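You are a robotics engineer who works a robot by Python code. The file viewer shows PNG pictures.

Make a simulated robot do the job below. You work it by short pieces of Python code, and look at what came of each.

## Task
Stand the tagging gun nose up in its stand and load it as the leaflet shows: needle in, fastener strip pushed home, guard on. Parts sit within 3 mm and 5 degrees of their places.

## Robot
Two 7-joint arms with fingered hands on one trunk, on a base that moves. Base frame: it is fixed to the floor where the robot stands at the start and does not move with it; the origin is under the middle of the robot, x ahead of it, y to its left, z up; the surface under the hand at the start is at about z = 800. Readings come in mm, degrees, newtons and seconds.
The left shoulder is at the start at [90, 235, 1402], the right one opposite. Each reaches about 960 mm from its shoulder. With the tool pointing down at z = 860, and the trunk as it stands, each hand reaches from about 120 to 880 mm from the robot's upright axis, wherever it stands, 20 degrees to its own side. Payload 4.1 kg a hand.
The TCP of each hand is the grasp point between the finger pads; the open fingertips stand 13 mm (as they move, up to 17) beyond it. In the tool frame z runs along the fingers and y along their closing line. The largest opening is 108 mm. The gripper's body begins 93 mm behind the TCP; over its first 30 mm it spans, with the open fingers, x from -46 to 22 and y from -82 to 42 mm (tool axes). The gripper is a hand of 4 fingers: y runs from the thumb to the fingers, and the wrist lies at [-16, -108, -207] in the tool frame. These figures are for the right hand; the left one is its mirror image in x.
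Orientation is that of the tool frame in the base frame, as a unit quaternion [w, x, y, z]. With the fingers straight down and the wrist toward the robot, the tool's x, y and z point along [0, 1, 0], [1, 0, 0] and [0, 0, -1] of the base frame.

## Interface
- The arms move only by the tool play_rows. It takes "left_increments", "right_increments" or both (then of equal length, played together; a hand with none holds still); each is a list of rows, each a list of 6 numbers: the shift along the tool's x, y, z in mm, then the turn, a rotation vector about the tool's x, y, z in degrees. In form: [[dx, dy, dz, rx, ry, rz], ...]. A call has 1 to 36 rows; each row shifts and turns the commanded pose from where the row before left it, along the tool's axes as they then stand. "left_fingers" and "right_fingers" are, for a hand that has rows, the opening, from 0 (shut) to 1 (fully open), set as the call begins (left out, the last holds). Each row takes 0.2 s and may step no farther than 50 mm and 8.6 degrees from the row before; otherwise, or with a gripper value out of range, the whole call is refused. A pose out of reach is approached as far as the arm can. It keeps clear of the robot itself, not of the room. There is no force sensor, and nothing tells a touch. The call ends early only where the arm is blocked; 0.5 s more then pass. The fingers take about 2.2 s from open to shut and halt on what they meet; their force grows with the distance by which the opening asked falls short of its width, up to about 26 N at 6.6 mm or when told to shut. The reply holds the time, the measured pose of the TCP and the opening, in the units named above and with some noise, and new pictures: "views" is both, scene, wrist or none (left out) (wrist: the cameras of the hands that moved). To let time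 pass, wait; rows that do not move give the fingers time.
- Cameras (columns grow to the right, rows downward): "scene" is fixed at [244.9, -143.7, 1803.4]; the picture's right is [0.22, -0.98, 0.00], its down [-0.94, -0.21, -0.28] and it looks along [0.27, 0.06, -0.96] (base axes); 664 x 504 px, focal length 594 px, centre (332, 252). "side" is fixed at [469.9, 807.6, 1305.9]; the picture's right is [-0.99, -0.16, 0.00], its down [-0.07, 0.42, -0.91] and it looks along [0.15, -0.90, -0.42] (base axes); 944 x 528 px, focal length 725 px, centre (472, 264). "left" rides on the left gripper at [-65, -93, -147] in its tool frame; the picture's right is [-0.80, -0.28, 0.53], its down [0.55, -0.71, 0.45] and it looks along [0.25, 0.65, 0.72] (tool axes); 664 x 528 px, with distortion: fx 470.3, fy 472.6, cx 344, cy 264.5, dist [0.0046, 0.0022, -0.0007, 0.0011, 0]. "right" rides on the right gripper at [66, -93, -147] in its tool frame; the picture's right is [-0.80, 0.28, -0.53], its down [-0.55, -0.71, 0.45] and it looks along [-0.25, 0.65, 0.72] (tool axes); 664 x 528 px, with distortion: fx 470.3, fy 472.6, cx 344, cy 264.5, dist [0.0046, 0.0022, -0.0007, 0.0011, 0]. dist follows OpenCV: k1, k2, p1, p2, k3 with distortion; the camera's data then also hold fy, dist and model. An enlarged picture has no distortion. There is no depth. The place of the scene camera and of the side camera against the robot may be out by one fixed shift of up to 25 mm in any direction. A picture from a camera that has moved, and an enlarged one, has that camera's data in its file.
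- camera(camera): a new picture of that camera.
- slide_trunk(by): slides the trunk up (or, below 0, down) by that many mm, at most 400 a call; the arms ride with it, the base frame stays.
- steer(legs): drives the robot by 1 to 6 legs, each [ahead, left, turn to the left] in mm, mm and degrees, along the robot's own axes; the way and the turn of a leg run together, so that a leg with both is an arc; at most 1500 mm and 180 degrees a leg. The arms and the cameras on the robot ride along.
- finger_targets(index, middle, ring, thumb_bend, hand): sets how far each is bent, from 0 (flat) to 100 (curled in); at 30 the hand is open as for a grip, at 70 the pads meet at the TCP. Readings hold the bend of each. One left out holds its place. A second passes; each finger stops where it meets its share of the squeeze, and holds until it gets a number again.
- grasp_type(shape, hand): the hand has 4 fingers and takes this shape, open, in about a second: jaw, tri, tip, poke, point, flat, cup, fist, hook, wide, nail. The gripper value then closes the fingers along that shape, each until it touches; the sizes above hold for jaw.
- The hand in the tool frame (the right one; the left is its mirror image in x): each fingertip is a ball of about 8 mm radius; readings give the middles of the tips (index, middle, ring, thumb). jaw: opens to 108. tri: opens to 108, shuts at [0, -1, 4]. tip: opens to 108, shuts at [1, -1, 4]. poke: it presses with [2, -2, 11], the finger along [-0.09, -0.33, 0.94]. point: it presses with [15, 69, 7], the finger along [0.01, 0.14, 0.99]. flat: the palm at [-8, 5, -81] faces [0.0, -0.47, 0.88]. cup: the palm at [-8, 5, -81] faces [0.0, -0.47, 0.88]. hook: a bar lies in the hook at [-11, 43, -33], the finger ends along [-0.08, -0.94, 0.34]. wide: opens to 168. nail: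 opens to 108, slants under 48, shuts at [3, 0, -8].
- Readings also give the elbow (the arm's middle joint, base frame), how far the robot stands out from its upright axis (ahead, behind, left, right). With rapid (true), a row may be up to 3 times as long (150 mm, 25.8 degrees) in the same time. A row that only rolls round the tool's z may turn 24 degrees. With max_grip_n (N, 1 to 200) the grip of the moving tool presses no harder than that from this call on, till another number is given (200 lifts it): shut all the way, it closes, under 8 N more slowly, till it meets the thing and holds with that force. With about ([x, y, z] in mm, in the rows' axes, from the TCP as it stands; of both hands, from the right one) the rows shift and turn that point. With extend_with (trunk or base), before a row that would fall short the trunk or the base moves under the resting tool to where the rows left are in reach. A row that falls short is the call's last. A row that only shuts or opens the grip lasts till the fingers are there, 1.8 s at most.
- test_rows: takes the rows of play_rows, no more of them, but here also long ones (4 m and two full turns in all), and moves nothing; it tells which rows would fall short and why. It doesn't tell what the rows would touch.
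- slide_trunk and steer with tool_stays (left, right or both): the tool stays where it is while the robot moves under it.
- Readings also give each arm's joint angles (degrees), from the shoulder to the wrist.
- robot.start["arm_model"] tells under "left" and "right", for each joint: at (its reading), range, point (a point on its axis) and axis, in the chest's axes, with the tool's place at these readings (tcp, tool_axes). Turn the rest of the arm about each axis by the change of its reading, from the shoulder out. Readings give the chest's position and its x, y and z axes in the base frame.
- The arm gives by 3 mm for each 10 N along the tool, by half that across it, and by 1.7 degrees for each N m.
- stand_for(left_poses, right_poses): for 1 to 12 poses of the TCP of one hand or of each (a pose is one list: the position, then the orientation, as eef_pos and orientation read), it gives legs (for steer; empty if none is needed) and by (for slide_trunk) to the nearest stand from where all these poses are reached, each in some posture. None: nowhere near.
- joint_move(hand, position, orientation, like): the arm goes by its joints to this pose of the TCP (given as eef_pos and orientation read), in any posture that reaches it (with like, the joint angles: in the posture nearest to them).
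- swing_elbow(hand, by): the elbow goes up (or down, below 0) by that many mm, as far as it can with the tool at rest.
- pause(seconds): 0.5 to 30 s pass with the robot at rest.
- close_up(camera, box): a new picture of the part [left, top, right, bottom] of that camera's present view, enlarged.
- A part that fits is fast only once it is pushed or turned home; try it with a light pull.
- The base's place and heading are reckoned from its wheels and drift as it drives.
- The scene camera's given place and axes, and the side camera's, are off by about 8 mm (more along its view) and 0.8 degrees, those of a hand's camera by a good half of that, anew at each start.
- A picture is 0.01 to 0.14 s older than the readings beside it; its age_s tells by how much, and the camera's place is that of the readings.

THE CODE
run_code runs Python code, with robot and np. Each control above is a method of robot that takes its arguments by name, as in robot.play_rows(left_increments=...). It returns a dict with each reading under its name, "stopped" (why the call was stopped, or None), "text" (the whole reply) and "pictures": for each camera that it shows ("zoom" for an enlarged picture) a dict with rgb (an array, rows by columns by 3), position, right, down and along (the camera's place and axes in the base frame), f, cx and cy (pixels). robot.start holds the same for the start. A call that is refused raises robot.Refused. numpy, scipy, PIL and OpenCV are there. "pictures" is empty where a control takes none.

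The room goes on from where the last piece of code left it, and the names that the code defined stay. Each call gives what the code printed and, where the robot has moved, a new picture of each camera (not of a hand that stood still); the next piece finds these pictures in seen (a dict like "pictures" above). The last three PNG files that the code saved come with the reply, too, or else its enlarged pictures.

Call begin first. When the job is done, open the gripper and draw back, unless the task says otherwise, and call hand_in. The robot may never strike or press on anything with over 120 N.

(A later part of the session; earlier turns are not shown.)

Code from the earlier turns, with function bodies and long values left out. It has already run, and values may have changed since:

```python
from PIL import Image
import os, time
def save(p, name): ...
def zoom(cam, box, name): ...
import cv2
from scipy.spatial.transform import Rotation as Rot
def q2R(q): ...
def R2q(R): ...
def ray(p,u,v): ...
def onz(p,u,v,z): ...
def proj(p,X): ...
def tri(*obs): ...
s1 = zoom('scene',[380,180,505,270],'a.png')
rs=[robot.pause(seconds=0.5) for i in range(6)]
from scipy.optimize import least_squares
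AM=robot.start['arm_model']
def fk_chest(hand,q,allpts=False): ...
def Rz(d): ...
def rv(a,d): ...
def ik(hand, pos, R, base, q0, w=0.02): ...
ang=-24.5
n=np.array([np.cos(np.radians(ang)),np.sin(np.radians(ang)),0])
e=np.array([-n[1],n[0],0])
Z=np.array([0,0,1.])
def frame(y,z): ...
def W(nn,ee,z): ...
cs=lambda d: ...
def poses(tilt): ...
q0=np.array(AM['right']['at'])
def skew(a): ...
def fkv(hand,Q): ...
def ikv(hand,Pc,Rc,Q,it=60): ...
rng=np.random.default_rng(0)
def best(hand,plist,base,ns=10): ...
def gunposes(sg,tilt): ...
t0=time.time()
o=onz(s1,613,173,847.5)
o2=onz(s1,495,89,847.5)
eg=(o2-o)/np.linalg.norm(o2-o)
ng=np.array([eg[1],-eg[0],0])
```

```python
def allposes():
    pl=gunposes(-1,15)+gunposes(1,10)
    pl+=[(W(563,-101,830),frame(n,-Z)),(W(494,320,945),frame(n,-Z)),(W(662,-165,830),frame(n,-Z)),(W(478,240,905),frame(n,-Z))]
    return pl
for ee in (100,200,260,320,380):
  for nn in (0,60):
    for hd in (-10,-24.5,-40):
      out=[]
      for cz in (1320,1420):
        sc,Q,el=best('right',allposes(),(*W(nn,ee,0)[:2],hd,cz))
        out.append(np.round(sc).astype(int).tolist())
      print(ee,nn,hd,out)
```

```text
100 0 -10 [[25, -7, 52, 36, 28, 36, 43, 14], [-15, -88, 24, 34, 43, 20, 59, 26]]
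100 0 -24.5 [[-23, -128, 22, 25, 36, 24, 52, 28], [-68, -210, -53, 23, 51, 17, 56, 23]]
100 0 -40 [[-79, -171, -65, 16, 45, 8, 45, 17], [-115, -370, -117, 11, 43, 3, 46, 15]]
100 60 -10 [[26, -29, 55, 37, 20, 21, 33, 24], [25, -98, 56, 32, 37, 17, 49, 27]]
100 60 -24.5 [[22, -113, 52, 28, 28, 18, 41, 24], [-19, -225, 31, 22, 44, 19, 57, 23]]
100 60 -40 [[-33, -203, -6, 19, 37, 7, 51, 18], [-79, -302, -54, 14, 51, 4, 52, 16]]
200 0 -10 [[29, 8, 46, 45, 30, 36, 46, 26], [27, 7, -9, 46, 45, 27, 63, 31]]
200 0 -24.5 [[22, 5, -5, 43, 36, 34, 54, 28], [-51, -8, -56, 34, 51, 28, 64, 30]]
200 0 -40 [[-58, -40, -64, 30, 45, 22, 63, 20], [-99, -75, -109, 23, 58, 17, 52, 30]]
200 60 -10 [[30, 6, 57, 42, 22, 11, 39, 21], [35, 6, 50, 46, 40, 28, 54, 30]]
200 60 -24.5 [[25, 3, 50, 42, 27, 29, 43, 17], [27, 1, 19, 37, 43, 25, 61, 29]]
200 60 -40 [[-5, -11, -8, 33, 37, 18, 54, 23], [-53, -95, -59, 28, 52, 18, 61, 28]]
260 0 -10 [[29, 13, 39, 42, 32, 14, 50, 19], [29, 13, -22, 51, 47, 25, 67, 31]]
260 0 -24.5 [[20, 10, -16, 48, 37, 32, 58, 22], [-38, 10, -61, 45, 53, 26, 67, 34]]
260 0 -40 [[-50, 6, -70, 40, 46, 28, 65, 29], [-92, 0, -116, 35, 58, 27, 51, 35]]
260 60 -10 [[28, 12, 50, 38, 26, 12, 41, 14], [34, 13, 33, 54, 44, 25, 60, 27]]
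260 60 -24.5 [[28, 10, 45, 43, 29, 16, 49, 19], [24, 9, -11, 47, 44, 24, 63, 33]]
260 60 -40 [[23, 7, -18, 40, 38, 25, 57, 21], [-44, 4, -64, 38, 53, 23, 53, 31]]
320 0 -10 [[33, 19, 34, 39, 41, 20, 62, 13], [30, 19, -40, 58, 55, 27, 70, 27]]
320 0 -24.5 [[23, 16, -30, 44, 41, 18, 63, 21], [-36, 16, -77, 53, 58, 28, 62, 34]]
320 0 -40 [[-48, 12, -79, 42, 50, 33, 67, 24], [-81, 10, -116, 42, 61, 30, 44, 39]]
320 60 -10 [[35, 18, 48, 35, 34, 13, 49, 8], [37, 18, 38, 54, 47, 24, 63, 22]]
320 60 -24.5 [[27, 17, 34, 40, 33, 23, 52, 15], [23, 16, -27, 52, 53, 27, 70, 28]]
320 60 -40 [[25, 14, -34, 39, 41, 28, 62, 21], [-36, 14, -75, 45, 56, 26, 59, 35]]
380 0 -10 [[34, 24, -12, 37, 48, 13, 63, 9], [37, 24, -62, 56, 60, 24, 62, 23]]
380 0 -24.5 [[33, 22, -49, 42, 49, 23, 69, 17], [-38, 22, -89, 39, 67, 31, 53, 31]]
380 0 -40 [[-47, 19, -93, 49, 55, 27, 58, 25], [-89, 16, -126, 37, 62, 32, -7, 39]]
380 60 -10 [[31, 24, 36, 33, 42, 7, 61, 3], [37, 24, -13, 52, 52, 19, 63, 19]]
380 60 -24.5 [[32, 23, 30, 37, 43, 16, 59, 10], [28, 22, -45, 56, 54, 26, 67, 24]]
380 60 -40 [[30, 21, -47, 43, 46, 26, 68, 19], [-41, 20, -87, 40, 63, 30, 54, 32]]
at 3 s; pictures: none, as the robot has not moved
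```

```python
ST={'r':rs[-1]}
CAMR={}
for h in ('left','right'):
    p=robot.camera(camera=h)['pictures'][h]
def camR(p): 
    M=np.stack([p['right'],p['down'],p['along']],1); U,_,Vt=np.linalg.svd(M); return U@Vt
def pose(h,r=None):
    r=r or ST['r']; return np.array(r[h+'_eef_pos'],float), q2R(r[h+'_orientation'])
def mkrows(p0,R0,p1,R1,step=20,astep=5,nmin=1):
    w=Rot.from_matrix(R0.T@R1).as_rotvec(); d=p1-p0
    N=max(nmin,int(np.ceil(max(np.linalg.norm(d)/step,np.degrees(np.linalg.norm(w))/astep))))
    rows=[];R=R0;dR=Rot.from_rotvec(w/N).as_matrix()
    for i in range(N):
        rows.append([float(x) for x in np.r_[R.T@d/N,np.degrees(w/N)]]);R=R@dR
    return rows
def play(h,rows,**kw):
    for i in range(0,len(rows),36):
        r=robot.play_rows(**{h+'_increments':rows[i:i+36]},**kw); ST['r']=r
        if r['stopped']:
            print('STOPPED',r['stopped']); print(r['text'][:600]); return r
    return r
def perr(h,p,R):
    p1,R1=pose(h); return p1-p, np.degrees(Rot.from_matrix(R1@R.T).as_rotvec())
def go(h,p,R=None,step=20,astep=5,test=True,quiet=False,fix=0,**kw):
    p0,R0=pose(h); p=np.array(p,float); R=R0 if R is None else R
    rows=mkrows(p0,R0,p,R,step,astep)
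    if test:
        tr=robot.test_rows(**{h+'_increments':rows if len(rows)<=36 else mkrows(p0,R0,p,R,1e9,1e9,30)})
        ST['test']=tr
        if not ST.get('okword') or ST['okword'] not in tr['text']:
            print('TEST:',tr['text'])
            if ST.get('okword'): raise RuntimeError('not reachable')
    r=play(h,rows,**kw)
    if r['stopped']: raise RuntimeError('stopped')
    for i in range(fix):
        p0,R0=pose(h); play(h,mkrows(p0,R0,p,R))
    if not quiet: print(h,'at',pose(h)[0],'err',*perr(h,p,R),'q',ST['r'][h+'_joint angles'])
    return ST['r']
p0,R0=pose('left')
rows=mkrows(p0,R0,np.array([450,300,1200.]),Rz(45)@R0)
tr=robot.test_rows(left_increments=rows); print(tr)
```

```text
{'stopped': None, 'text': 'every row is in reach\nleft fingertips at the last pose, as now bent (base frame): [[498.0, 338.0, 1195.0], [485.0, 351.0, 1195.0], [473.0, 365.0, 1199.0], [401.0, 263.0, 1197.0]]', 'every row is in reach': '', 'left fingertips at the last pose, as now bent (base frame)': [[498.0, 338.0, 1195.0], [485.0, 351.0, 1195.0], [473.0, 365.0, 1199.0], [401.0, 263.0, 1197.0]], 'pictures': {}}
at 3 s; pictures: scene, side
```

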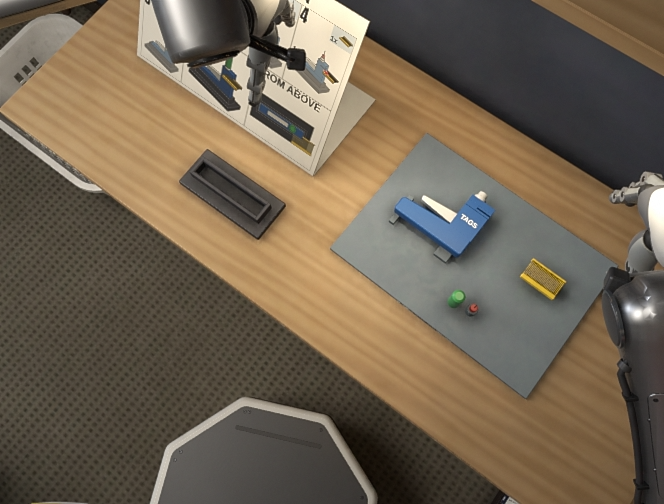

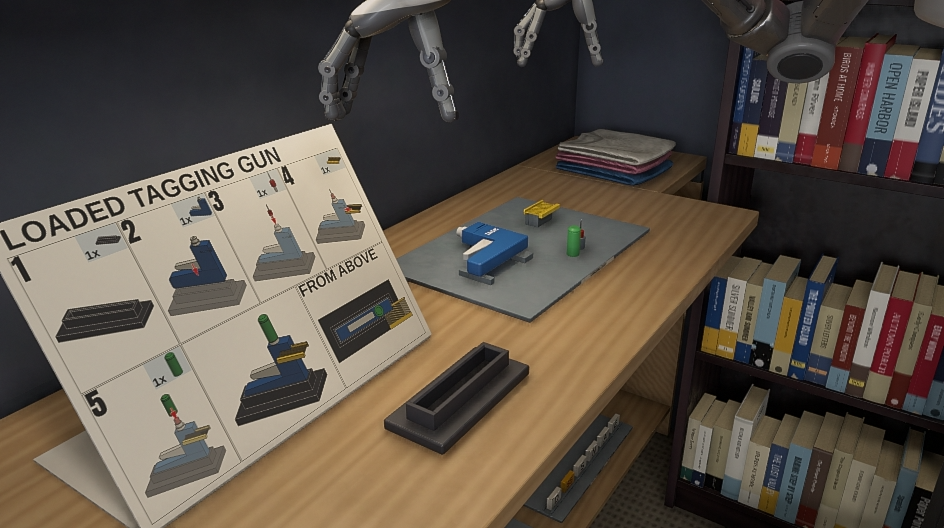

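```python
ST['okword']='every row is in reach'
RD=frame([1,0,0],-Z)
go('left',[560,150,1160],RD)
go('left',[330,430,1120],Rz(60)@rv([0,1,0],25)@RD)
```

```text
left at [ 560.4  150.6 1159.3] err [ 0.4  0.6 -0.7] [0. 0. 0.] q [64.1, 58.2, -54.4, 120.6, -128.7, 86.7, -108.4]
left at [ 329.2  431.2 1119.6] err [-0.8  1.2 -0.4] [-0.04 -0.17 -0.23] q [29.1, 114.9, -52.5, 130.5, -98.4, 58.9, -82.6]
at 10 s; pictures: scene, left, side
```

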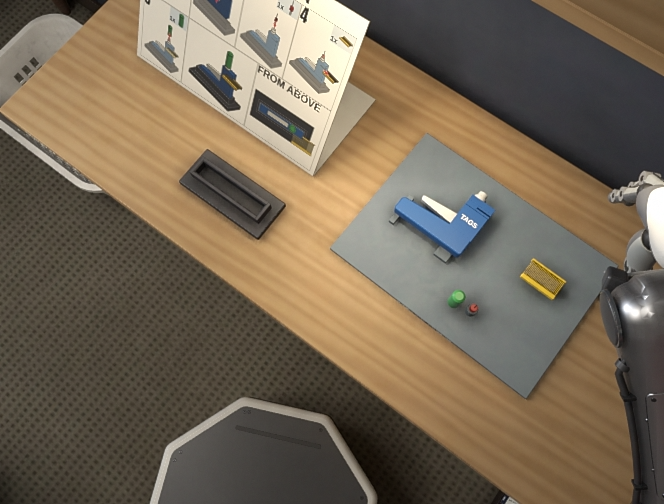

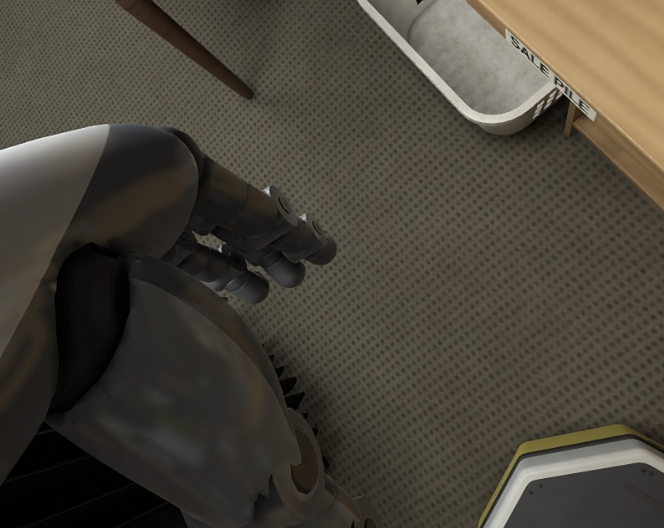

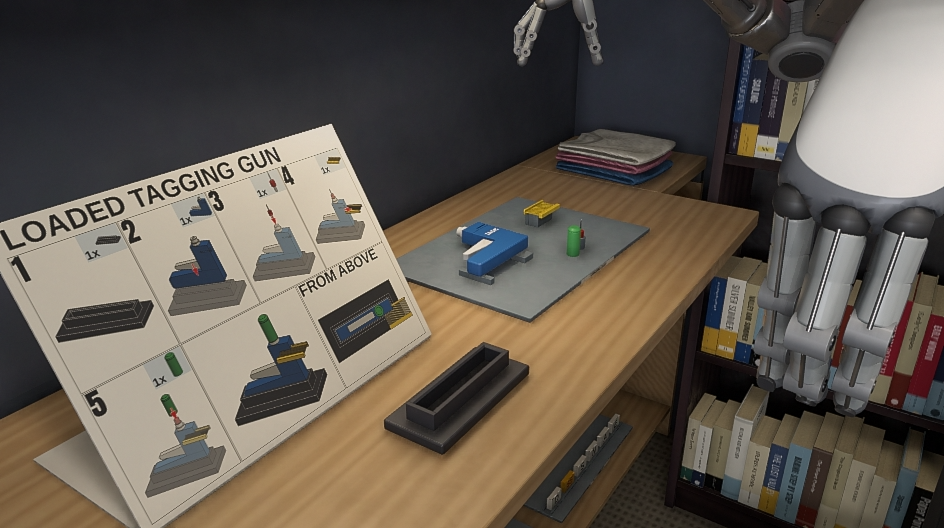

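```python
p=seen['left']
for uv in [(300,400),(275,355),(325,460),(253,97),(570,135),(520,440),(625,425),(50,430)]:
    print(uv,onz(p,*uv,0),onz(p,*uv,300))
go('left',[230,480,1150],Rz(115)@rv([0,1,0],25)@RD)
```

```text
(300, 400) [-141.03  827.73    0.  ] [-21.57 723.68 300.  ]
(275, 355) [-69.64 966.14   0.  ] [ 33.27 830.   300.  ]
(325, 460) [-244.15  677.95    0.  ] [-100.78  608.63  300.  ]
(253, 97) [ 625.16 1460.88    0.  ] [ 567.01 1210.05  300.  ]
(570, 135) [843.26 498.1    0.  ] [734.54 470.47 300.  ]
(520, 440) [ 99.83 262.93   0.  ] [163.46 289.81 300.  ]
(625, 425) [258.24  86.76   0.  ] [285.14 154.48 300.  ]
(50, 430) [-785.77 1652.52    0.  ] [-516.84 1357.27  300.  ]
left at [ 229.6  478.1 1151.8] err [-0.4 -1.9  1.8] [0.02 0.03 0.19] q [26.8, 137.4, -68.0, 136.9, -86.9, 47.7, -46.8]
at 13 s; pictures: scene, left, side
```

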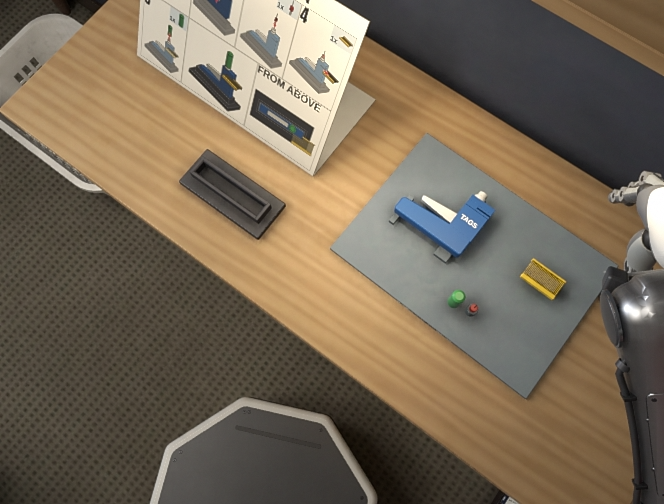

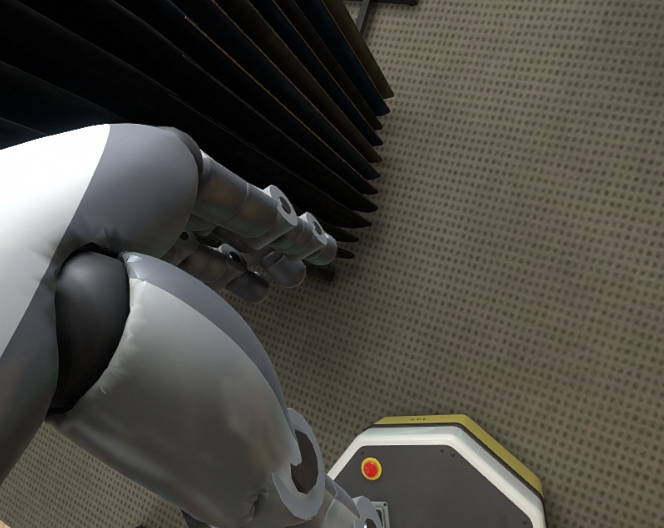

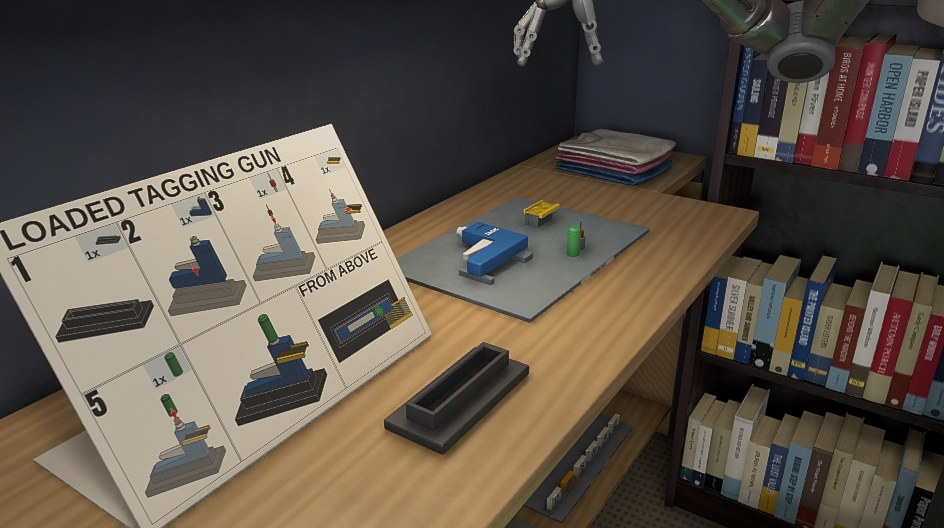

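```python
p2=seen['left']
print(p2['position'],ST['r']['left_elbow'],ST['r']['stands out'])
for uv in [(392,96),(380,160),(378,208),(355,255),(340,0),(200,0),(0,50),(333,275),(415,3)]:
    print(uv,onz(p2,*uv,0),onz(p2,*uv,300),onz(p2,*uv,600),onz(p2,*uv,900))
go('left',[330,430,1120],Rz(60)@rv([0,1,0],25)@RD)
pa=robot.close_up(camera='left',box=[200,300,420,500])['pictures']['zoom']; save(pa,'a.png')
go('left',[430,250,1150],Rz(0)@RD)
print(ST['r']['left_elbow'],ST['r']['stands out'])
```

```text
[ 297.8  485.8 1323.9] [14.9, 523.2, 1640.5] [603.0, 289.0, 604.0, 587.0]
(392, 96) [  10.19 1189.17    0.  ] [  75.36 1029.78  300.  ] [140.54 870.4  600.  ] [205.71 711.01 900.  ]
(380, 160) [-49.5  999.69   0.  ] [ 29.2  883.24 300.  ] [107.9  766.79 600.  ] [186.6  650.34 900.  ]
(378, 208) [-72.26 854.56   0.  ] [ 11.59 770.99 300.  ] [ 95.45 687.43 600.  ] [179.31 603.87 900.  ]
(355, 255) [-159.88  725.28    0.  ] [-56.17 671.01 300.  ] [ 47.54 616.74 600.  ] [151.26 562.48 900.  ]
(340, 0) [-122.62 1560.92    0.  ] [ -27.35 1317.3   300.  ] [  67.92 1073.67  600.  ] [163.19 830.04 900.  ]
(200, 0) [-665.25 1765.1     0.  ] [-447.02 1475.21  300.  ] [-228.79 1185.32  600.  ] [-10.56 895.42 900.  ]
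(0, 50) [-1770.92  1925.73     0.  ] [-1302.14  1599.44   300.  ] [-833.36 1273.14  600.  ] [-364.59  946.85  900.  ]
(333, 275) [-237.33  675.15    0.  ] [-116.07  632.24  300.  ] [  5.19 589.33 600.  ] [126.46 546.43 900.  ]
(415, 3) [ 114.34 1461.23    0.  ] [ 155.91 1240.19  300.  ] [ 197.49 1019.16  600.  ] [239.06 798.12 900.  ]
left at [ 330.   431.6 1118. ] err [ 0.   1.6 -2. ] [ 0.12 -0.11  0.23] q [28.1, 114.8, -51.1, 130.4, -98.2, 59.5, -82.3]
left at [ 429.   248.3 1151.6] err [-1.  -1.7  1.6] [0.08 0.24 0.16] q [48.1, 80.8, -45.3, 143.8, -126.3, 80.7, -104.2]
[242.0, 585.1, 1391.0] [603.0, 289.0, 652.0, 586.0]
at 20 s; pictures: scene, left, side, a.png
```

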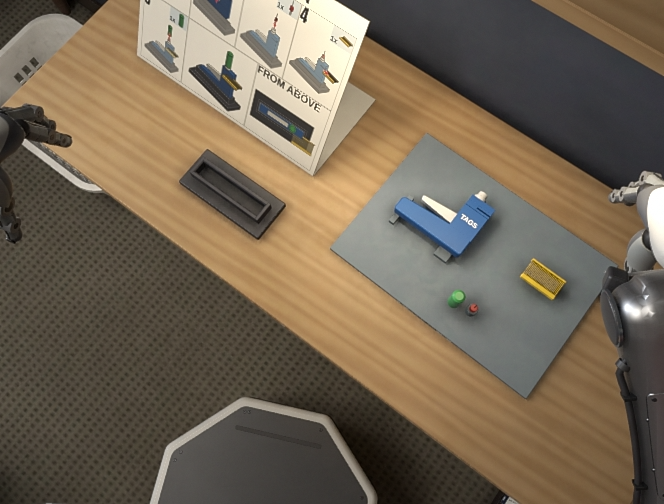

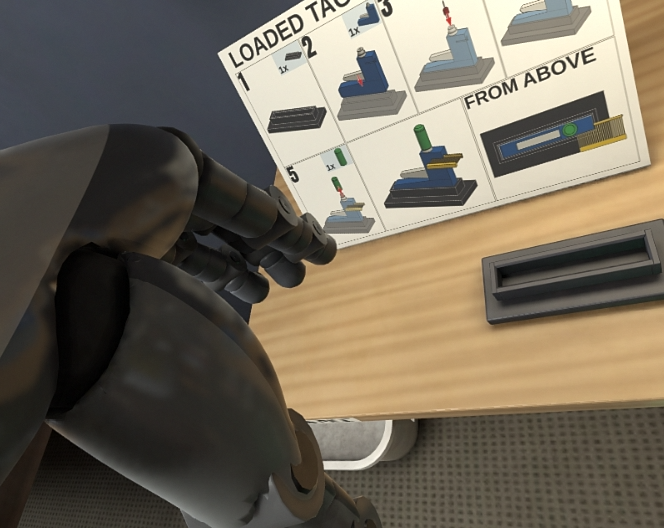

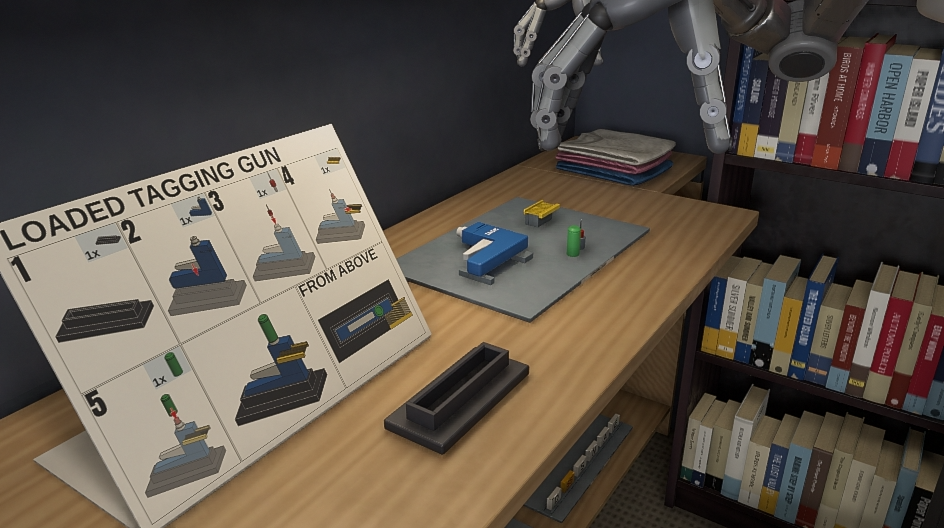

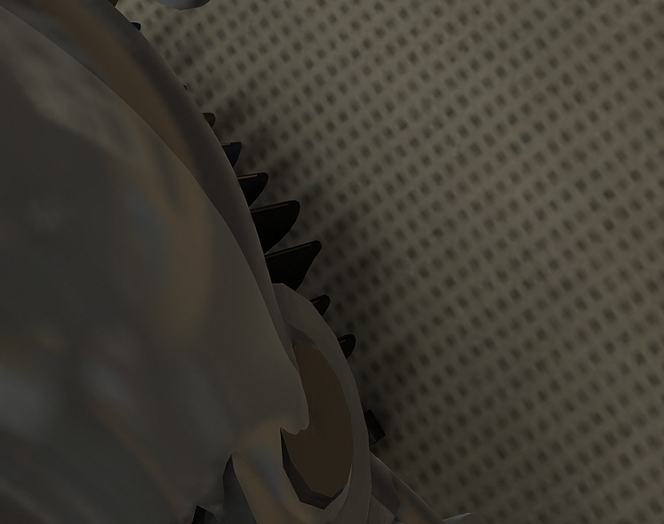

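```python
sc0=seen['scene']; sd0=seen['side']; l0=seen['left']
def NE(X): X=np.array(X); return np.array([X@n,X@e,X[2]])
for nm,a,b in [('TR',(369,21),(332,124)),('BR',(313,173),(430,335)),('BL',(137,55),(152,527))]:
    X,er=tri((sc0,*a),(sd0,*b)); print(nm,X,NE(X),er)
X,er=tri((l0,218,52),(sd0,0,222)); print('TL',X,NE(X),er)
print('table front',NE(onz(sc0,300,328,810)),NE(onz(sc0,100,185,810)),'back',NE(onz(sc0,500,120,810)))
# nominal camera mounts
HC={}
for h in ('left','right'):
    r=robot.pause(seconds=0.5); ST['r']=r
    p=robot.camera(camera=h)['pictures'][h]; P,R=pose(h)
    HC[h]=(R.T@(p['position']-P), R.T@camR(p)); print(h,HC[h][0],np.round(HC[h][1],4).tolist())
```

```text
TR [ 798.75  -75.43 1076.89] [ 758.11  262.6  1076.89] [2.2, 2.2]
BR [663.73 -15.24 810.29] [610.29 261.37 810.29] [2.61, 2.61]
BL [831.5  368.93 816.51] [603.64 680.53 816.51] [1.38, 1.38]
TL [ 951.22  312.04 1078.69] [ 736.17  678.41 1078.69] [2.89, 2.89]
table front [375.97 108.43 810.  ] [363.59 554.96 810.  ] back [907.37  49.55 810.  ]
left [ -64.93  -92.81 -147.1 ] [[-0.7979, 0.5491, 0.2489], [-0.2828, -0.7055, 0.6498], [0.5324, 0.4481, 0.7182]]
right [  65.41  -91.8  -145.72] [[-0.7961, -0.5503, -0.2517], [0.2841, -0.7072, 0.6474], [-0.5343, 0.4439, 0.7194]]
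at 21 s; pictures: scene, side
```

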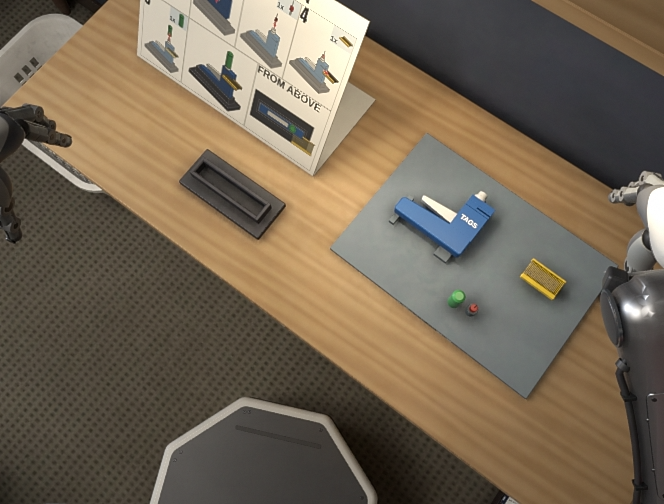

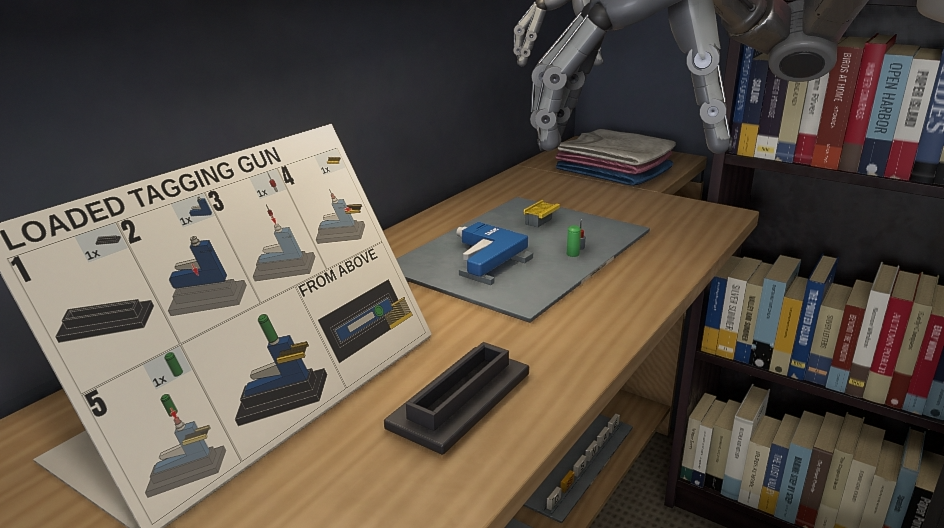

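```python
def handpts(h,P,R):
    s=1 if h=='right' else -1
    loc=np.array([[x*s,y,z] for x in(-51,25) for y in(-70,78) for z in(-140,12)]+[[66*s,-93,-147],[90*s,-110,-170],[-16*s,-108,-207]],float)
    return P+loc@R.T
LN=np.array([-267,143.]);LN/=np.linalg.norm(LN)
def clear(h,P,R):
    X=handpts(h,P,R); N=X@n;E=X@e;Zz=X[:,2]
    dl=(N-607)*LN[0]+(Zz-810)*LN[1]
    dl=np.maximum.reduce([dl,262-E,E-680,Zz-1080])
    dt=np.maximum(Zz-805,365-N)
    return dl.min(),dt.min()
def lookpose(h,R,T,d,uv=None):
    c,Rc=HC[h]; uv=uv or ((190,250) if h=='right' else (490,250))
    dc=np.array([(uv[0]-344)/470,(uv[1]-264)/472,1]);dc/=np.linalg.norm(dc)
    C=T-R@Rc@dc*d
    return C-R@c
def curbase():
    c=ST['r']['chest position']; return (c[0]-5.3,c[1]-1,ST['r']['robot x, y, heading'][2],c[2])
def localik(h,pl,q=None):
    b=curbase();Rb=Rz(b[2]);c=np.array(ST['r']['chest position'])
    q=np.array(ST['r'][h+'_joint angles']) if q is None else q
    Q,er,mg,el=ikv(h,np.array([Rb.T@(p-c) for p,R in pl]),np.array([Rb.T@R for p,R in pl]),np.tile(q,(len(pl),1)).astype(float))
    return Q,er,mg,el@Rb.T+c
RN=frame(n,-Z)
def ori(yaw,tilt,roll): # yaw about vertical, tilt of the fingers outwards, roll about the n axis
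    return Rz(yaw)@rv(n,roll)@rv(e,-tilt)@RN
T=W(640,370,880)
cand=[(0,0,0),(20,0,0),(40,0,0),(60,10,0),(30,25,0),(10,30,0),(-10,30,0),(20,15,25),(20,15,-25),(40,40,0),(30,30,30),(0,20,-30),(60,30,-20)]
pl=[(lookpose('right',ori(*c),T,400),ori(*c)) for c in cand]
Q,er,mg,el=localik('right',pl)
for c,(P,R),q,a,b in zip(cand,pl,Q,er,mg): print(c,np.round(NE(P)),np.round(clear('right',P,R)),np.round(q),round(a,1),round(b))
```

```text
(0, 0, 0) [ 513.  295. 1069.] [131. 252.] [  36.  -10.  -41.   92.  -19. -112.   67.] 0.0 3
(20, 0, 0) [ 547.  256. 1069.] [ 90. 252.] [ 53.  24. -65. 110.  21. -99.  85.] 0.0 16
(40, 0, 0) [ 591.  231. 1069.] [ 49. 252.] [ 48.  31. -58. 110.  27. -83.  60.] 0.0 32
(60, 10, 0) [ 626.  196. 1044.] [ 23. 215.] [ 34.  33. -42. 110.  30. -63.  25.] 0.0 34
(30, 25, 0) [509. 208. 998.] [105. 152.] [ 13.  15. -54. 112. -32. -70.  59.] 0.0 32
(10, 30, 0) [452. 261. 980.] [159. 130.] [ 12.  -2. -61.  93. -56. -85.  77.] 0.0 21
(-10, 30, 0) [426. 332. 980.] [186. 130.] [  24.  -20.  -61.   64.  -55. -103.   95.] 0.0 3
(20, 15, 25) [524. 188. 984.] [ 94. 131.] [  9.  19. -46. 115. -17. -63.  75.] 0.0 29
(20, 15, -25) [ 481.  307. 1048.] [160. 205.] [  31.  -12.  -55.   85.  -38. -102.   45.] 0.0 11
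(40, 40, 0) [521. 172. 943.] [86. 84.] [ -8.   8. -34. 101. -48. -21.  52.] 0.0 31
(30, 30, 30) [521. 168. 929.] [97. 60.] [ -7.  10. -33. 104. -28. -27.  67.] 0.0 33
(0, 20, -30) [ 456.  372. 1034.] [171. 186.] [  51.  -22.  -65.   51.  -19. -114.   73.] 0.0 1
(60, 30, -20) [ 569.  175. 1000.] [ 82. 144.] [ 11.  26. -44. 113. -11. -41.  19.] 0.0 31
at 21 s; pictures: none, as the robot has not moved
```

```python
r=robot.steer(legs=[[110,155,0],[0,0,-8]]); ST['r']=r; print(r['text'])
```

```text
t: 23.1
left_eef_pos: [570.1, 343.7, 1151.5]
left_orientation: [-0.002, 0.754, 0.656, 0.0]
left_grip_width: 107.7
left_shape: jaw
left_bend: [30.0, 30.0, 30.0, 30.0]
left_fingertips: [[-9.0, 61.0, 2.8], [10.1, 62.1, 4.5], [28.4, 61.4, 0.0], [7.1, -60.6, 2.7]]
left_joint angles: [48.1, 80.8, -45.3, 143.8, -126.3, 80.8, -104.1]
left_elbow: [432.8, 704.0, 1392.4]
right_eef_pos: [566.2, -337.7, 1093.9]
right_orientation: [-0.001, 0.755, 0.656, 0.0]
right_grip_width: 107.5
right_shape: jaw
right_bend: [30.0, 30.0, 30.0, 30.0]
right_fingertips: [[9.1, 60.7, 4.0], [-10.3, 61.9, 3.8], [-27.6, 62.3, 0.1], [-6.6, -61.2, 1.8]]
right_joint angles: [4.1, 43.4, 4.0, 129.4, 37.2, -90.1, 24.4]
right_elbow: [167.0, -358.9, 1120.9]
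trunk travel left (down, up): [-899.0, 41.0]
robot x, y, heading: [111.5, 156.9, -8.1]
stands out: [603.0, 289.0, 652.0, 586.0]
chest position: [114.0, 156.8, 1391.9]
chest axes: [[0.9903, -0.1393, -0.002], [0.1393, 0.9903, -0.0002], [0.002, -0.0001, 1.0]]
at 23 s; pictures: scene, right, left, side
```

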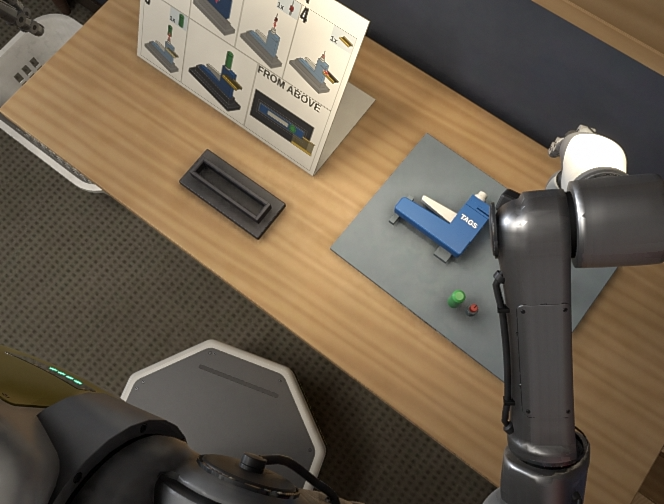

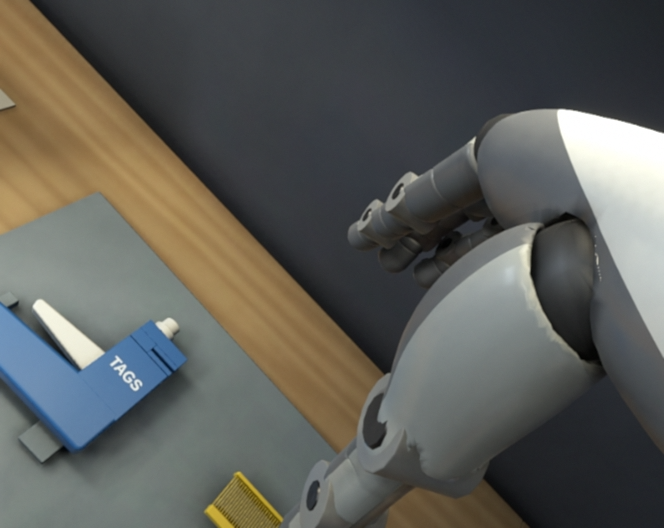

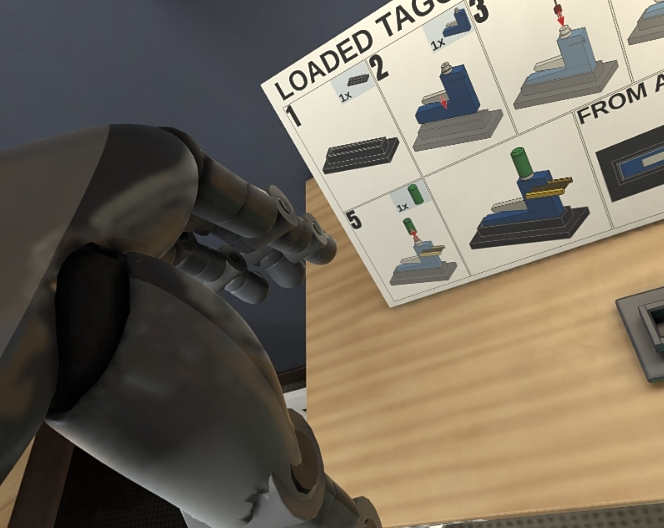

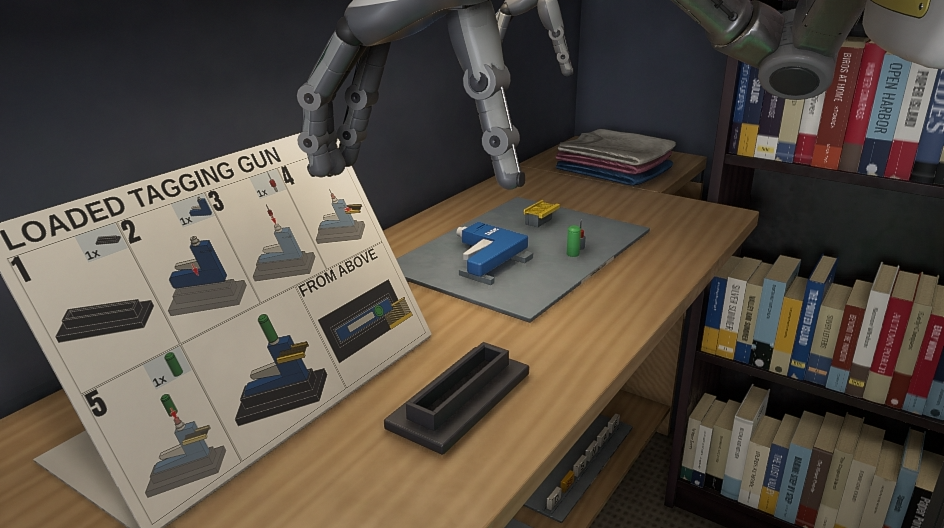

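```python
def snap(h,tiles=True,wait=0.5):
    r=robot.pause(seconds=wait); ST['r']=r
    p=robot.camera(camera=h)['pictures'][h]
    d={'h':h,'r':{k:v for k,v in r.items() if k!='pictures'},'p':p,'tiles':[]}
    if tiles:
        x0=0 if h=='right' else 332
        for box in ([x0,0,x0+332,264],[x0,264,x0+332,528],[332-x0,0,664-x0,264]):
            d['tiles'].append(robot.close_up(camera=h,box=box)['pictures']['zoom'])
    return d
T=W(650,470,890)
candL=[(0,0,0),(-20,0,0),(-40,0,0),(-60,10,0),(-30,25,0),(-10,30,0),(10,30,0),(-20,15,-25),(-20,15,25),(-40,40,0),(-30,30,-30),(20,10,0),(-60,30,20)]
plL=[(lookpose('left',ori(*c),T,400),ori(*c)) for c in candL]
Q,er,mg,el=localik('left',plL)
for c,(P,R),q,a,b,l in zip(candL,plL,Q,er,mg,el): print(c,np.round(NE(P)),np.round(clear('left',P,R)),np.round(q),round(a,1),round(b),np.round(l))
T=W(640,370,880)
pl=[(lookpose('right',ori(*c),T,400),ori(*c)) for c in cand]
Q,er,mg,el=localik('right',pl)
for c,(P,R),q,a,b in zip(cand,pl,Q,er,mg): print(c,np.round(NE(P)),np.round(clear('right',P,R)),np.round(q),round(a,1),round(b))
```

```text
(0, 0, 0) [ 520.  541. 1075.] [127. 258.] [  60.   67.  -68.  115. -128.   57. -126.] 0.0 29 [ 508.  643. 1367.]
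(-20, 0, 0) [ 552.  581. 1075.] [ 88. 258.] [  80.   70. -100.   99.  -94.   25. -167.] 0.0 5 [ 521.  628. 1448.]
(-40, 0, 0) [ 596.  608. 1075.] [ 48. 258.] [  46.   54.  -41.   76.  -89.   61. -172.] 247.4 0 [ 509.  607. 1268.]
(-60, 10, 0) [ 631.  644. 1050.] [ 19. 221.] [  56.   35.  -25.   24.  -84.   81. -172.] 540.4 0 [ 571.  484. 1260.]
(-30, 25, 0) [ 516.  629. 1003.] [102. 158.] [  65.   75. -102.   94. -136.  -17. -143.] 0.0 28 [ 480.  672. 1398.]
(-10, 30, 0) [460. 575. 986.] [154. 135.] [   0.   60.  -24.  115. -151.   19. -155.] 0.0 13 [ 289.  702. 1188.]
(10, 30, 0) [436. 504. 986.] [180. 135.] [ -18.   16.   -5.  130. -164.   43. -172.] 47.9 0 [ 130.  498. 1033.]
(-20, 15, -25) [530. 647. 992.] [ 67. 138.] [  17.   39.   -4.   71.  -89.   64. -172.] 257.7 0 [ 385.  594. 1117.]
(-20, 15, 25) [ 488.  532. 1052.] [155. 209.] [  31.   64.  -46.  131. -160.   58. -151.] 0.0 4 [ 430.  675. 1254.]
(-40, 40, 0) [528. 665. 948.] [80. 89.] [  58.   63. -107.   65. -137.  -54. -143.] 0.0 27 [ 509.  632. 1322.]
(-30, 30, -30) [527. 667. 937.] [48. 68.] [  63.   58. -116.   58. -137.  -55. -107.] 0.0 27 [ 533.  603. 1324.]
(20, 10, 0) [ 475.  482. 1050.] [157. 221.] [  76.   54.  -94.  132. -154.   84.  -70.] 0.0 10 [ 575.  551. 1394.]
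(-60, 30, 20) [ 577.  664. 1004.] [ 78. 148.] [  76.   60. -120.   65. -146.  -55. -151.] 0.0 18 [ 553.  589. 1393.]
(0, 0, 0) [ 513.  295. 1069.] [131. 252.] [  13.  -14.  -37.  118.  -36. -109.   38.] 0.0 6
(20, 0, 0) [ 547.  256. 1069.] [ 90. 252.] [  38.   36.  -61.  133.   16. -102.   76.] 0.0 11
(40, 0, 0) [ 591.  231. 1069.] [ 49. 252.] [ 35.  44. -51. 130.  28. -82.  51.] 0.0 14
(60, 10, 0) [ 626.  196. 1044.] [ 23. 215.] [ 20.  42. -32. 124.  41. -63.  11.] 0.0 20
(30, 25, 0) [509. 208. 998.] [105. 152.] [ -7.  27. -46. 130. -27. -57.  46.] 0.0 14
(10, 30, 0) [452. 261. 980.] [159. 130.] [-10.  12. -58. 117. -62. -70.  67.] 0.0 27
(-10, 30, 0) [426. 332. 980.] [186. 130.] [ -6.  -7. -62.  97. -75. -89.  78.] 0.0 16
(20, 15, 25) [524. 188. 984.] [ 94. 131.] [ -8.  29. -36. 130.  -4. -54.  58.] 0.0 14
(20, 15, -25) [ 481.  307. 1048.] [160. 205.] [  5.  -6. -55. 114. -52. -94.  23.] 0.0 17
(40, 40, 0) [521. 172. 943.] [86. 84.] [-22.  20. -29. 118. -10. -13.  18.] 0.0 26
(30, 30, 30) [521. 168. 929.] [97. 60.] [-20.  21. -26. 120.   9. -22.  34.] 0.0 24
(0, 20, -30) [ 456.  372. 1034.] [171. 186.] [   9.  -19.  -57.   88.  -67. -103.   41.] 0.0 4
(60, 30, -20) [ 569.  175. 1000.] [ 82. 144.] [ -4.  41. -36. 127.   6. -30.   4.] 0.0 17
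at 23 s; pictures: none, as the robot has not moved
```

```python
sc,Q,el=best('left',plL,curbase(),ns=30)
for c,s,q,l in zip(candL,sc,Q,el): print(c,round(s),np.round(q),np.round(l))
Q,er,mg,el=localik('left',plL,q=np.array([20,40,-20,110,30,-60,30]))
print()
for c,q,a,b,l in zip(candL,Q,er,mg,el): print(c,np.round(q),round(a,1),round(b),np.round(l))
```

```text
(0, 0, 0) 29 [  50.   65.  -55.  115. -129.   62. -132.] [ 494.  647. 1321.]
(-20, 0, 0) 26 [ 24.  35. -17. 118.  45. -86.   5.] [ 427.  552. 1117.]
(-40, 0, 0) 42 [ 37.  47. -28. 102.  71. -72. -15.] [ 482.  594. 1205.]
(-60, 10, 0) 53 [ 57.  54. -71.  55. -42.  59.  91.] [ 539.  585. 1302.]
(-30, 25, 0) 53 [ 14.  61. -35.  91. -60.  25. 111.] [ 356.  689. 1204.]
(-10, 30, 0) 34 [ -11.   21.    7.  110. -118.   44.  138.] [ 188.  531. 1037.]
(10, 30, 0) 19 [ -2.  45. -53. 125. -41. -55.  78.] [ 258.  636. 1104.]
(-20, 15, -25) 59 [ 38.  70. -73.  85. -15.  24. 106.] [ 435.  686. 1291.]
(-20, 15, 25) 12 [  55.   69. -100.  132.  -17.  -57.   74.] [ 482.  662. 1338.]
(-40, 40, 0) 71 [ 21.  58. -56.  73.   0.  42.  49.] [ 389.  666. 1195.]
(-30, 30, -30) 68 [ 34.  61. -78.  70.  14.  42.  74.] [ 437.  660. 1237.]
(20, 10, 0) 12 [  6.   9. -31. 132. -17. -93.  33.] [ 285.  418. 1016.]
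(-60, 30, 20) 68 [ 40.  62. -71.  70.  -7.  47.  41.] [ 461.  655. 1264.]

(0, 0, 0) [ 31.  52. -44. 129.  32. -78.  51.] 0.0 15 [ 447.  626. 1198.]
(-20, 0, 0) [ 33.  56. -39. 119.  52. -65.  21.] 0.0 25 [ 453.  639. 1223.]
(-40, 0, 0) [ 43.  56. -42. 103.  77. -60. -12.] 0.0 41 [ 493.  623. 1263.]
(-60, 10, 0) [ 48.  50. -39.  77. 104. -66. -58.] 0.0 49 [ 522.  586. 1261.]
(-30, 25, 0) [ 13.  63. -33. 113.  74. -23. -18.] 0.0 31 [ 350.  697. 1213.]
(-10, 30, 0) [ -8.  45. -29. 122.   5. -25.  31.] 0.0 22 [ 225.  649. 1112.]
(10, 30, 0) [-12.  31. -39. 125. -34. -47.  56.] 0.0 19 [ 178.  569. 1056.]
(-20, 15, -25) [ 17.  55. -24.  99.  91. -45. -12.] 0.0 45 [ 380.  663. 1182.]
(-20, 15, 25) [ 13.  49. -46. 134.  -0. -62.  24.] 0.0 10 [ 351.  638. 1137.]
(-40, 40, 0) [ 39.  66. -89.  81.  38.  43.  24.] 0.0 58 [ 443.  673. 1270.]
(-30, 30, -30) [ 15.  43. -11.  78. 112. -56. -46.] 0.0 52 [ 374.  617. 1130.]
(20, 10, 0) [  9.  18. -37. 133. -14. -95.  43.] 0.0 11 [ 314.  468. 1030.]
(-60, 30, 20) [ 24.  49. -18.  83. 115. -60. -92.] 0.0 49 [ 421.  628. 1175.]
at 23 s; pictures: none, as the robot has not moved
```

```python
P=W(450,560,1160);R=ori(-30,0,0)
Q,er,mg,el=localik('left',[(P,R)],q=np.array([33,56,-39,119,52,-65,21.]));print(Q,er,mg,el)
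r=robot.joint_move(hand='left',position=P.tolist(),orientation=R2q(R),like=Q[0].tolist()); ST['r']=r; print(r['text'])
```

```text
[[ 30.26  72.11 -31.36 139.09  67.19 -64.34  21.37]] [0.] [4.91] [[ 411.32  706.14 1305.27]]
t: 27.5
left_eef_pos: [642.2, 322.9, 1160.3]
left_orientation: [0.0, 0.953, 0.304, 0.0]
left_grip_width: 107.5
left_shape: jaw
left_bend: [30.0, 30.0, 30.0, 30.0]
left_fingertips: [[-9.0, 61.0, 2.8], [10.1, 62.1, 4.5], [28.4, 61.4, 0.0], [7.1, -60.6, 2.7]]
left_joint angles: [30.2, 73.4, -31.7, 139.9, 67.2, -63.2, 21.7]
left_elbow: [406.5, 710.0, 1312.0]
right_eef_pos: [568.4, -338.0, 1091.1]
right_orientation: [-0.001, 0.755, 0.656, 0.0]
right_grip_width: 107.5
right_shape: jaw
right_bend: [30.0, 30.0, 30.0, 30.0]
right_fingertips: [[9.1, 60.7, 4.0], [-10.3, 61.9, 3.8], [-27.6, 62.3, 0.1], [-6.6, -61.2, 1.8]]
right_joint angles: [4.1, 43.2, 4.0, 129.4, 37.0, -90.1, 24.3]
right_elbow: [164.5, -359.9, 1119.2]
trunk travel left (down, up): [-899.0, 41.0]
robot x, y, heading: [111.5, 156.9, -8.1]
stands out: [604.0, 289.0, 661.0, 585.0]
chest position: [114.8, 157.0, 1393.1]
chest axes: [[0.9903, -0.1387, -0.0028], [0.1387, 0.9903, 0.0001], [0.0028, -0.0005, 1.0]]
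at 27 s; pictures: scene, left, side
```

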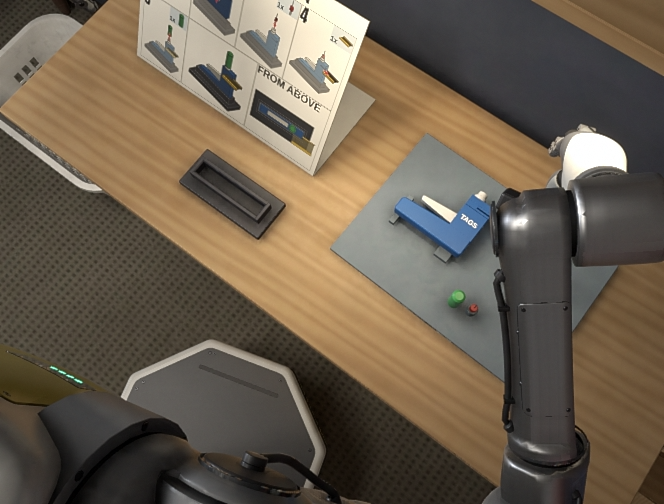

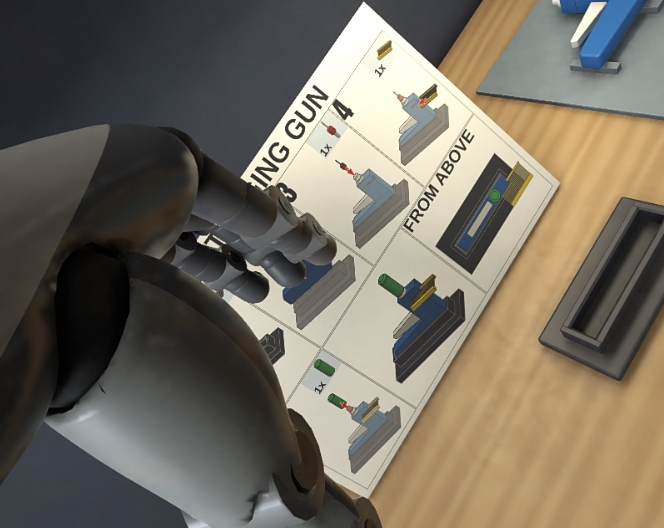

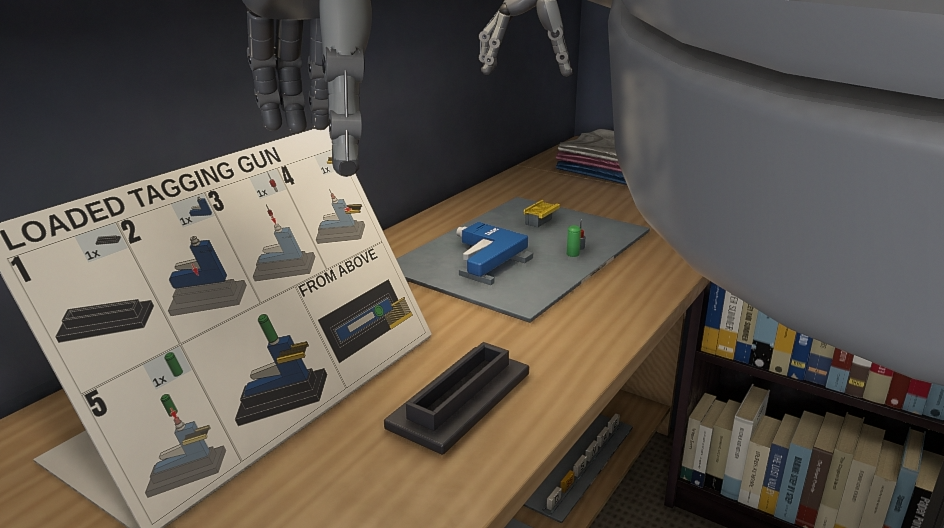

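```python
CAL=[snap('left')]
T=W(640,400,880)
for c,d in [((-20,0,0),420),((0,0,0),400),((-20,15,25),420),((-10,30,0),380),((-30,25,0),400),((-40,40,0),420),((-30,30,-30),430),((-20,15,-25),420),((-60,30,20),430),((-45,10,0),460)]:
    R=ori(*c);P=lookpose('left',R,T,d); cl=clear('left',P,R)
    if min(cl)<60: print('skip',c,cl); continue
    go('left',P,R)
    CAL.append(snap('left')); print(np.round(cl),ST['r']['left_elbow'])
Image.fromarray(np.vstack([np.hstack([cv2.resize(CAL[i*4+j]['p']['rgb'],(332,264)) for j in range(4)]) for i in range(len(CAL)//4)])).save('a.png')
```

```text
left at [ 696.5  248.1 1081.9] err [-1.06  0.09  0.08] [ 0.15 -0.06  0.15] q [34.2, 53.4, -44.3, 128.0, 44.2, -69.9, 32.9]
[109. 265.] [461.0, 625.6, 1214.8]
left at [ 660.5  217.  1064.9] err [ 0.98  0.22 -0.31] [-0.06  0.1   0.26] q [30.7, 43.1, -49.1, 132.7, 23.1, -87.1, 56.0]
[131. 248.] [454.0, 579.2, 1160.3]
left at [ 610.6  228.6 1055. ] err [-1.52 -0.14  1.34] [ 0.02  0.15 -0.03] q [22.1, 49.5, -65.3, 139.2, -12.0, -72.8, 38.5]
[179. 211.] [396.4, 626.1, 1153.9]
left at [632.9 262.3 964.8] err [-1.12 -0.29 -1.89] [-0.14 -0.    0.04] q [-1.9, 46.3, -44.6, 118.2, -24.7, -27.2, 61.1]
[138. 116.] [260.4, 640.3, 1110.9]
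left at [694.6 297.9 994. ] err [ 2.49 -1.24  0.99] [ 0.06 -0.05 -0.32] q [22.7, 67.2, -61.6, 110.7, -2.0, -4.8, 58.4]
[106. 148.] [384.3, 696.5, 1244.1]
left at [710.2 344.6 943. ] err [ 0.13  0.92 -1.04] [-0.13 -0.21  0.02] q [14.1, 57.9, -51.9, 85.4, -2.0, 32.8, 46.5]
[99. 85.] [356.4, 676.6, 1180.6]
left at [708.9 354.9 939.6] err [0.85 0.15 1.02] [-0.28 -0.48  0.06] q [23.8, 62.8, -66.1, 82.9, 6.5, 32.7, 75.1]
[75. 69.] [392.5, 680.6, 1222.2]
left at [705.1 325.1 994.1] err [-0.91  0.82  0.5 ] [0.27 0.51 0.33] q [40.0, 72.7, -80.9, 101.2, 0.5, 9.2, 92.2]
[ 87. 140.] [432.2, 694.3, 1311.4]
left at [ 756.3  332.2 1004.3] err [ 0.7  -0.06 -2.24] [-0.02 -0.3  -0.14] q [32.4, 64.2, -63.3, 83.0, -14.6, 38.5, 44.7]
[103. 150.] [430.6, 673.5, 1256.8]
left at [ 744.9  311.1 1083.3] err [ 0.11 -1.29  0.15] [-0.04  0.05 -0.03] q [70.3, 74.9, -100.1, 97.7, -27.5, 20.3, 101.3]
[101. 254.] [489.6, 661.1, 1419.7]
at 51 s; pictures: scene, left, side, a.png
```

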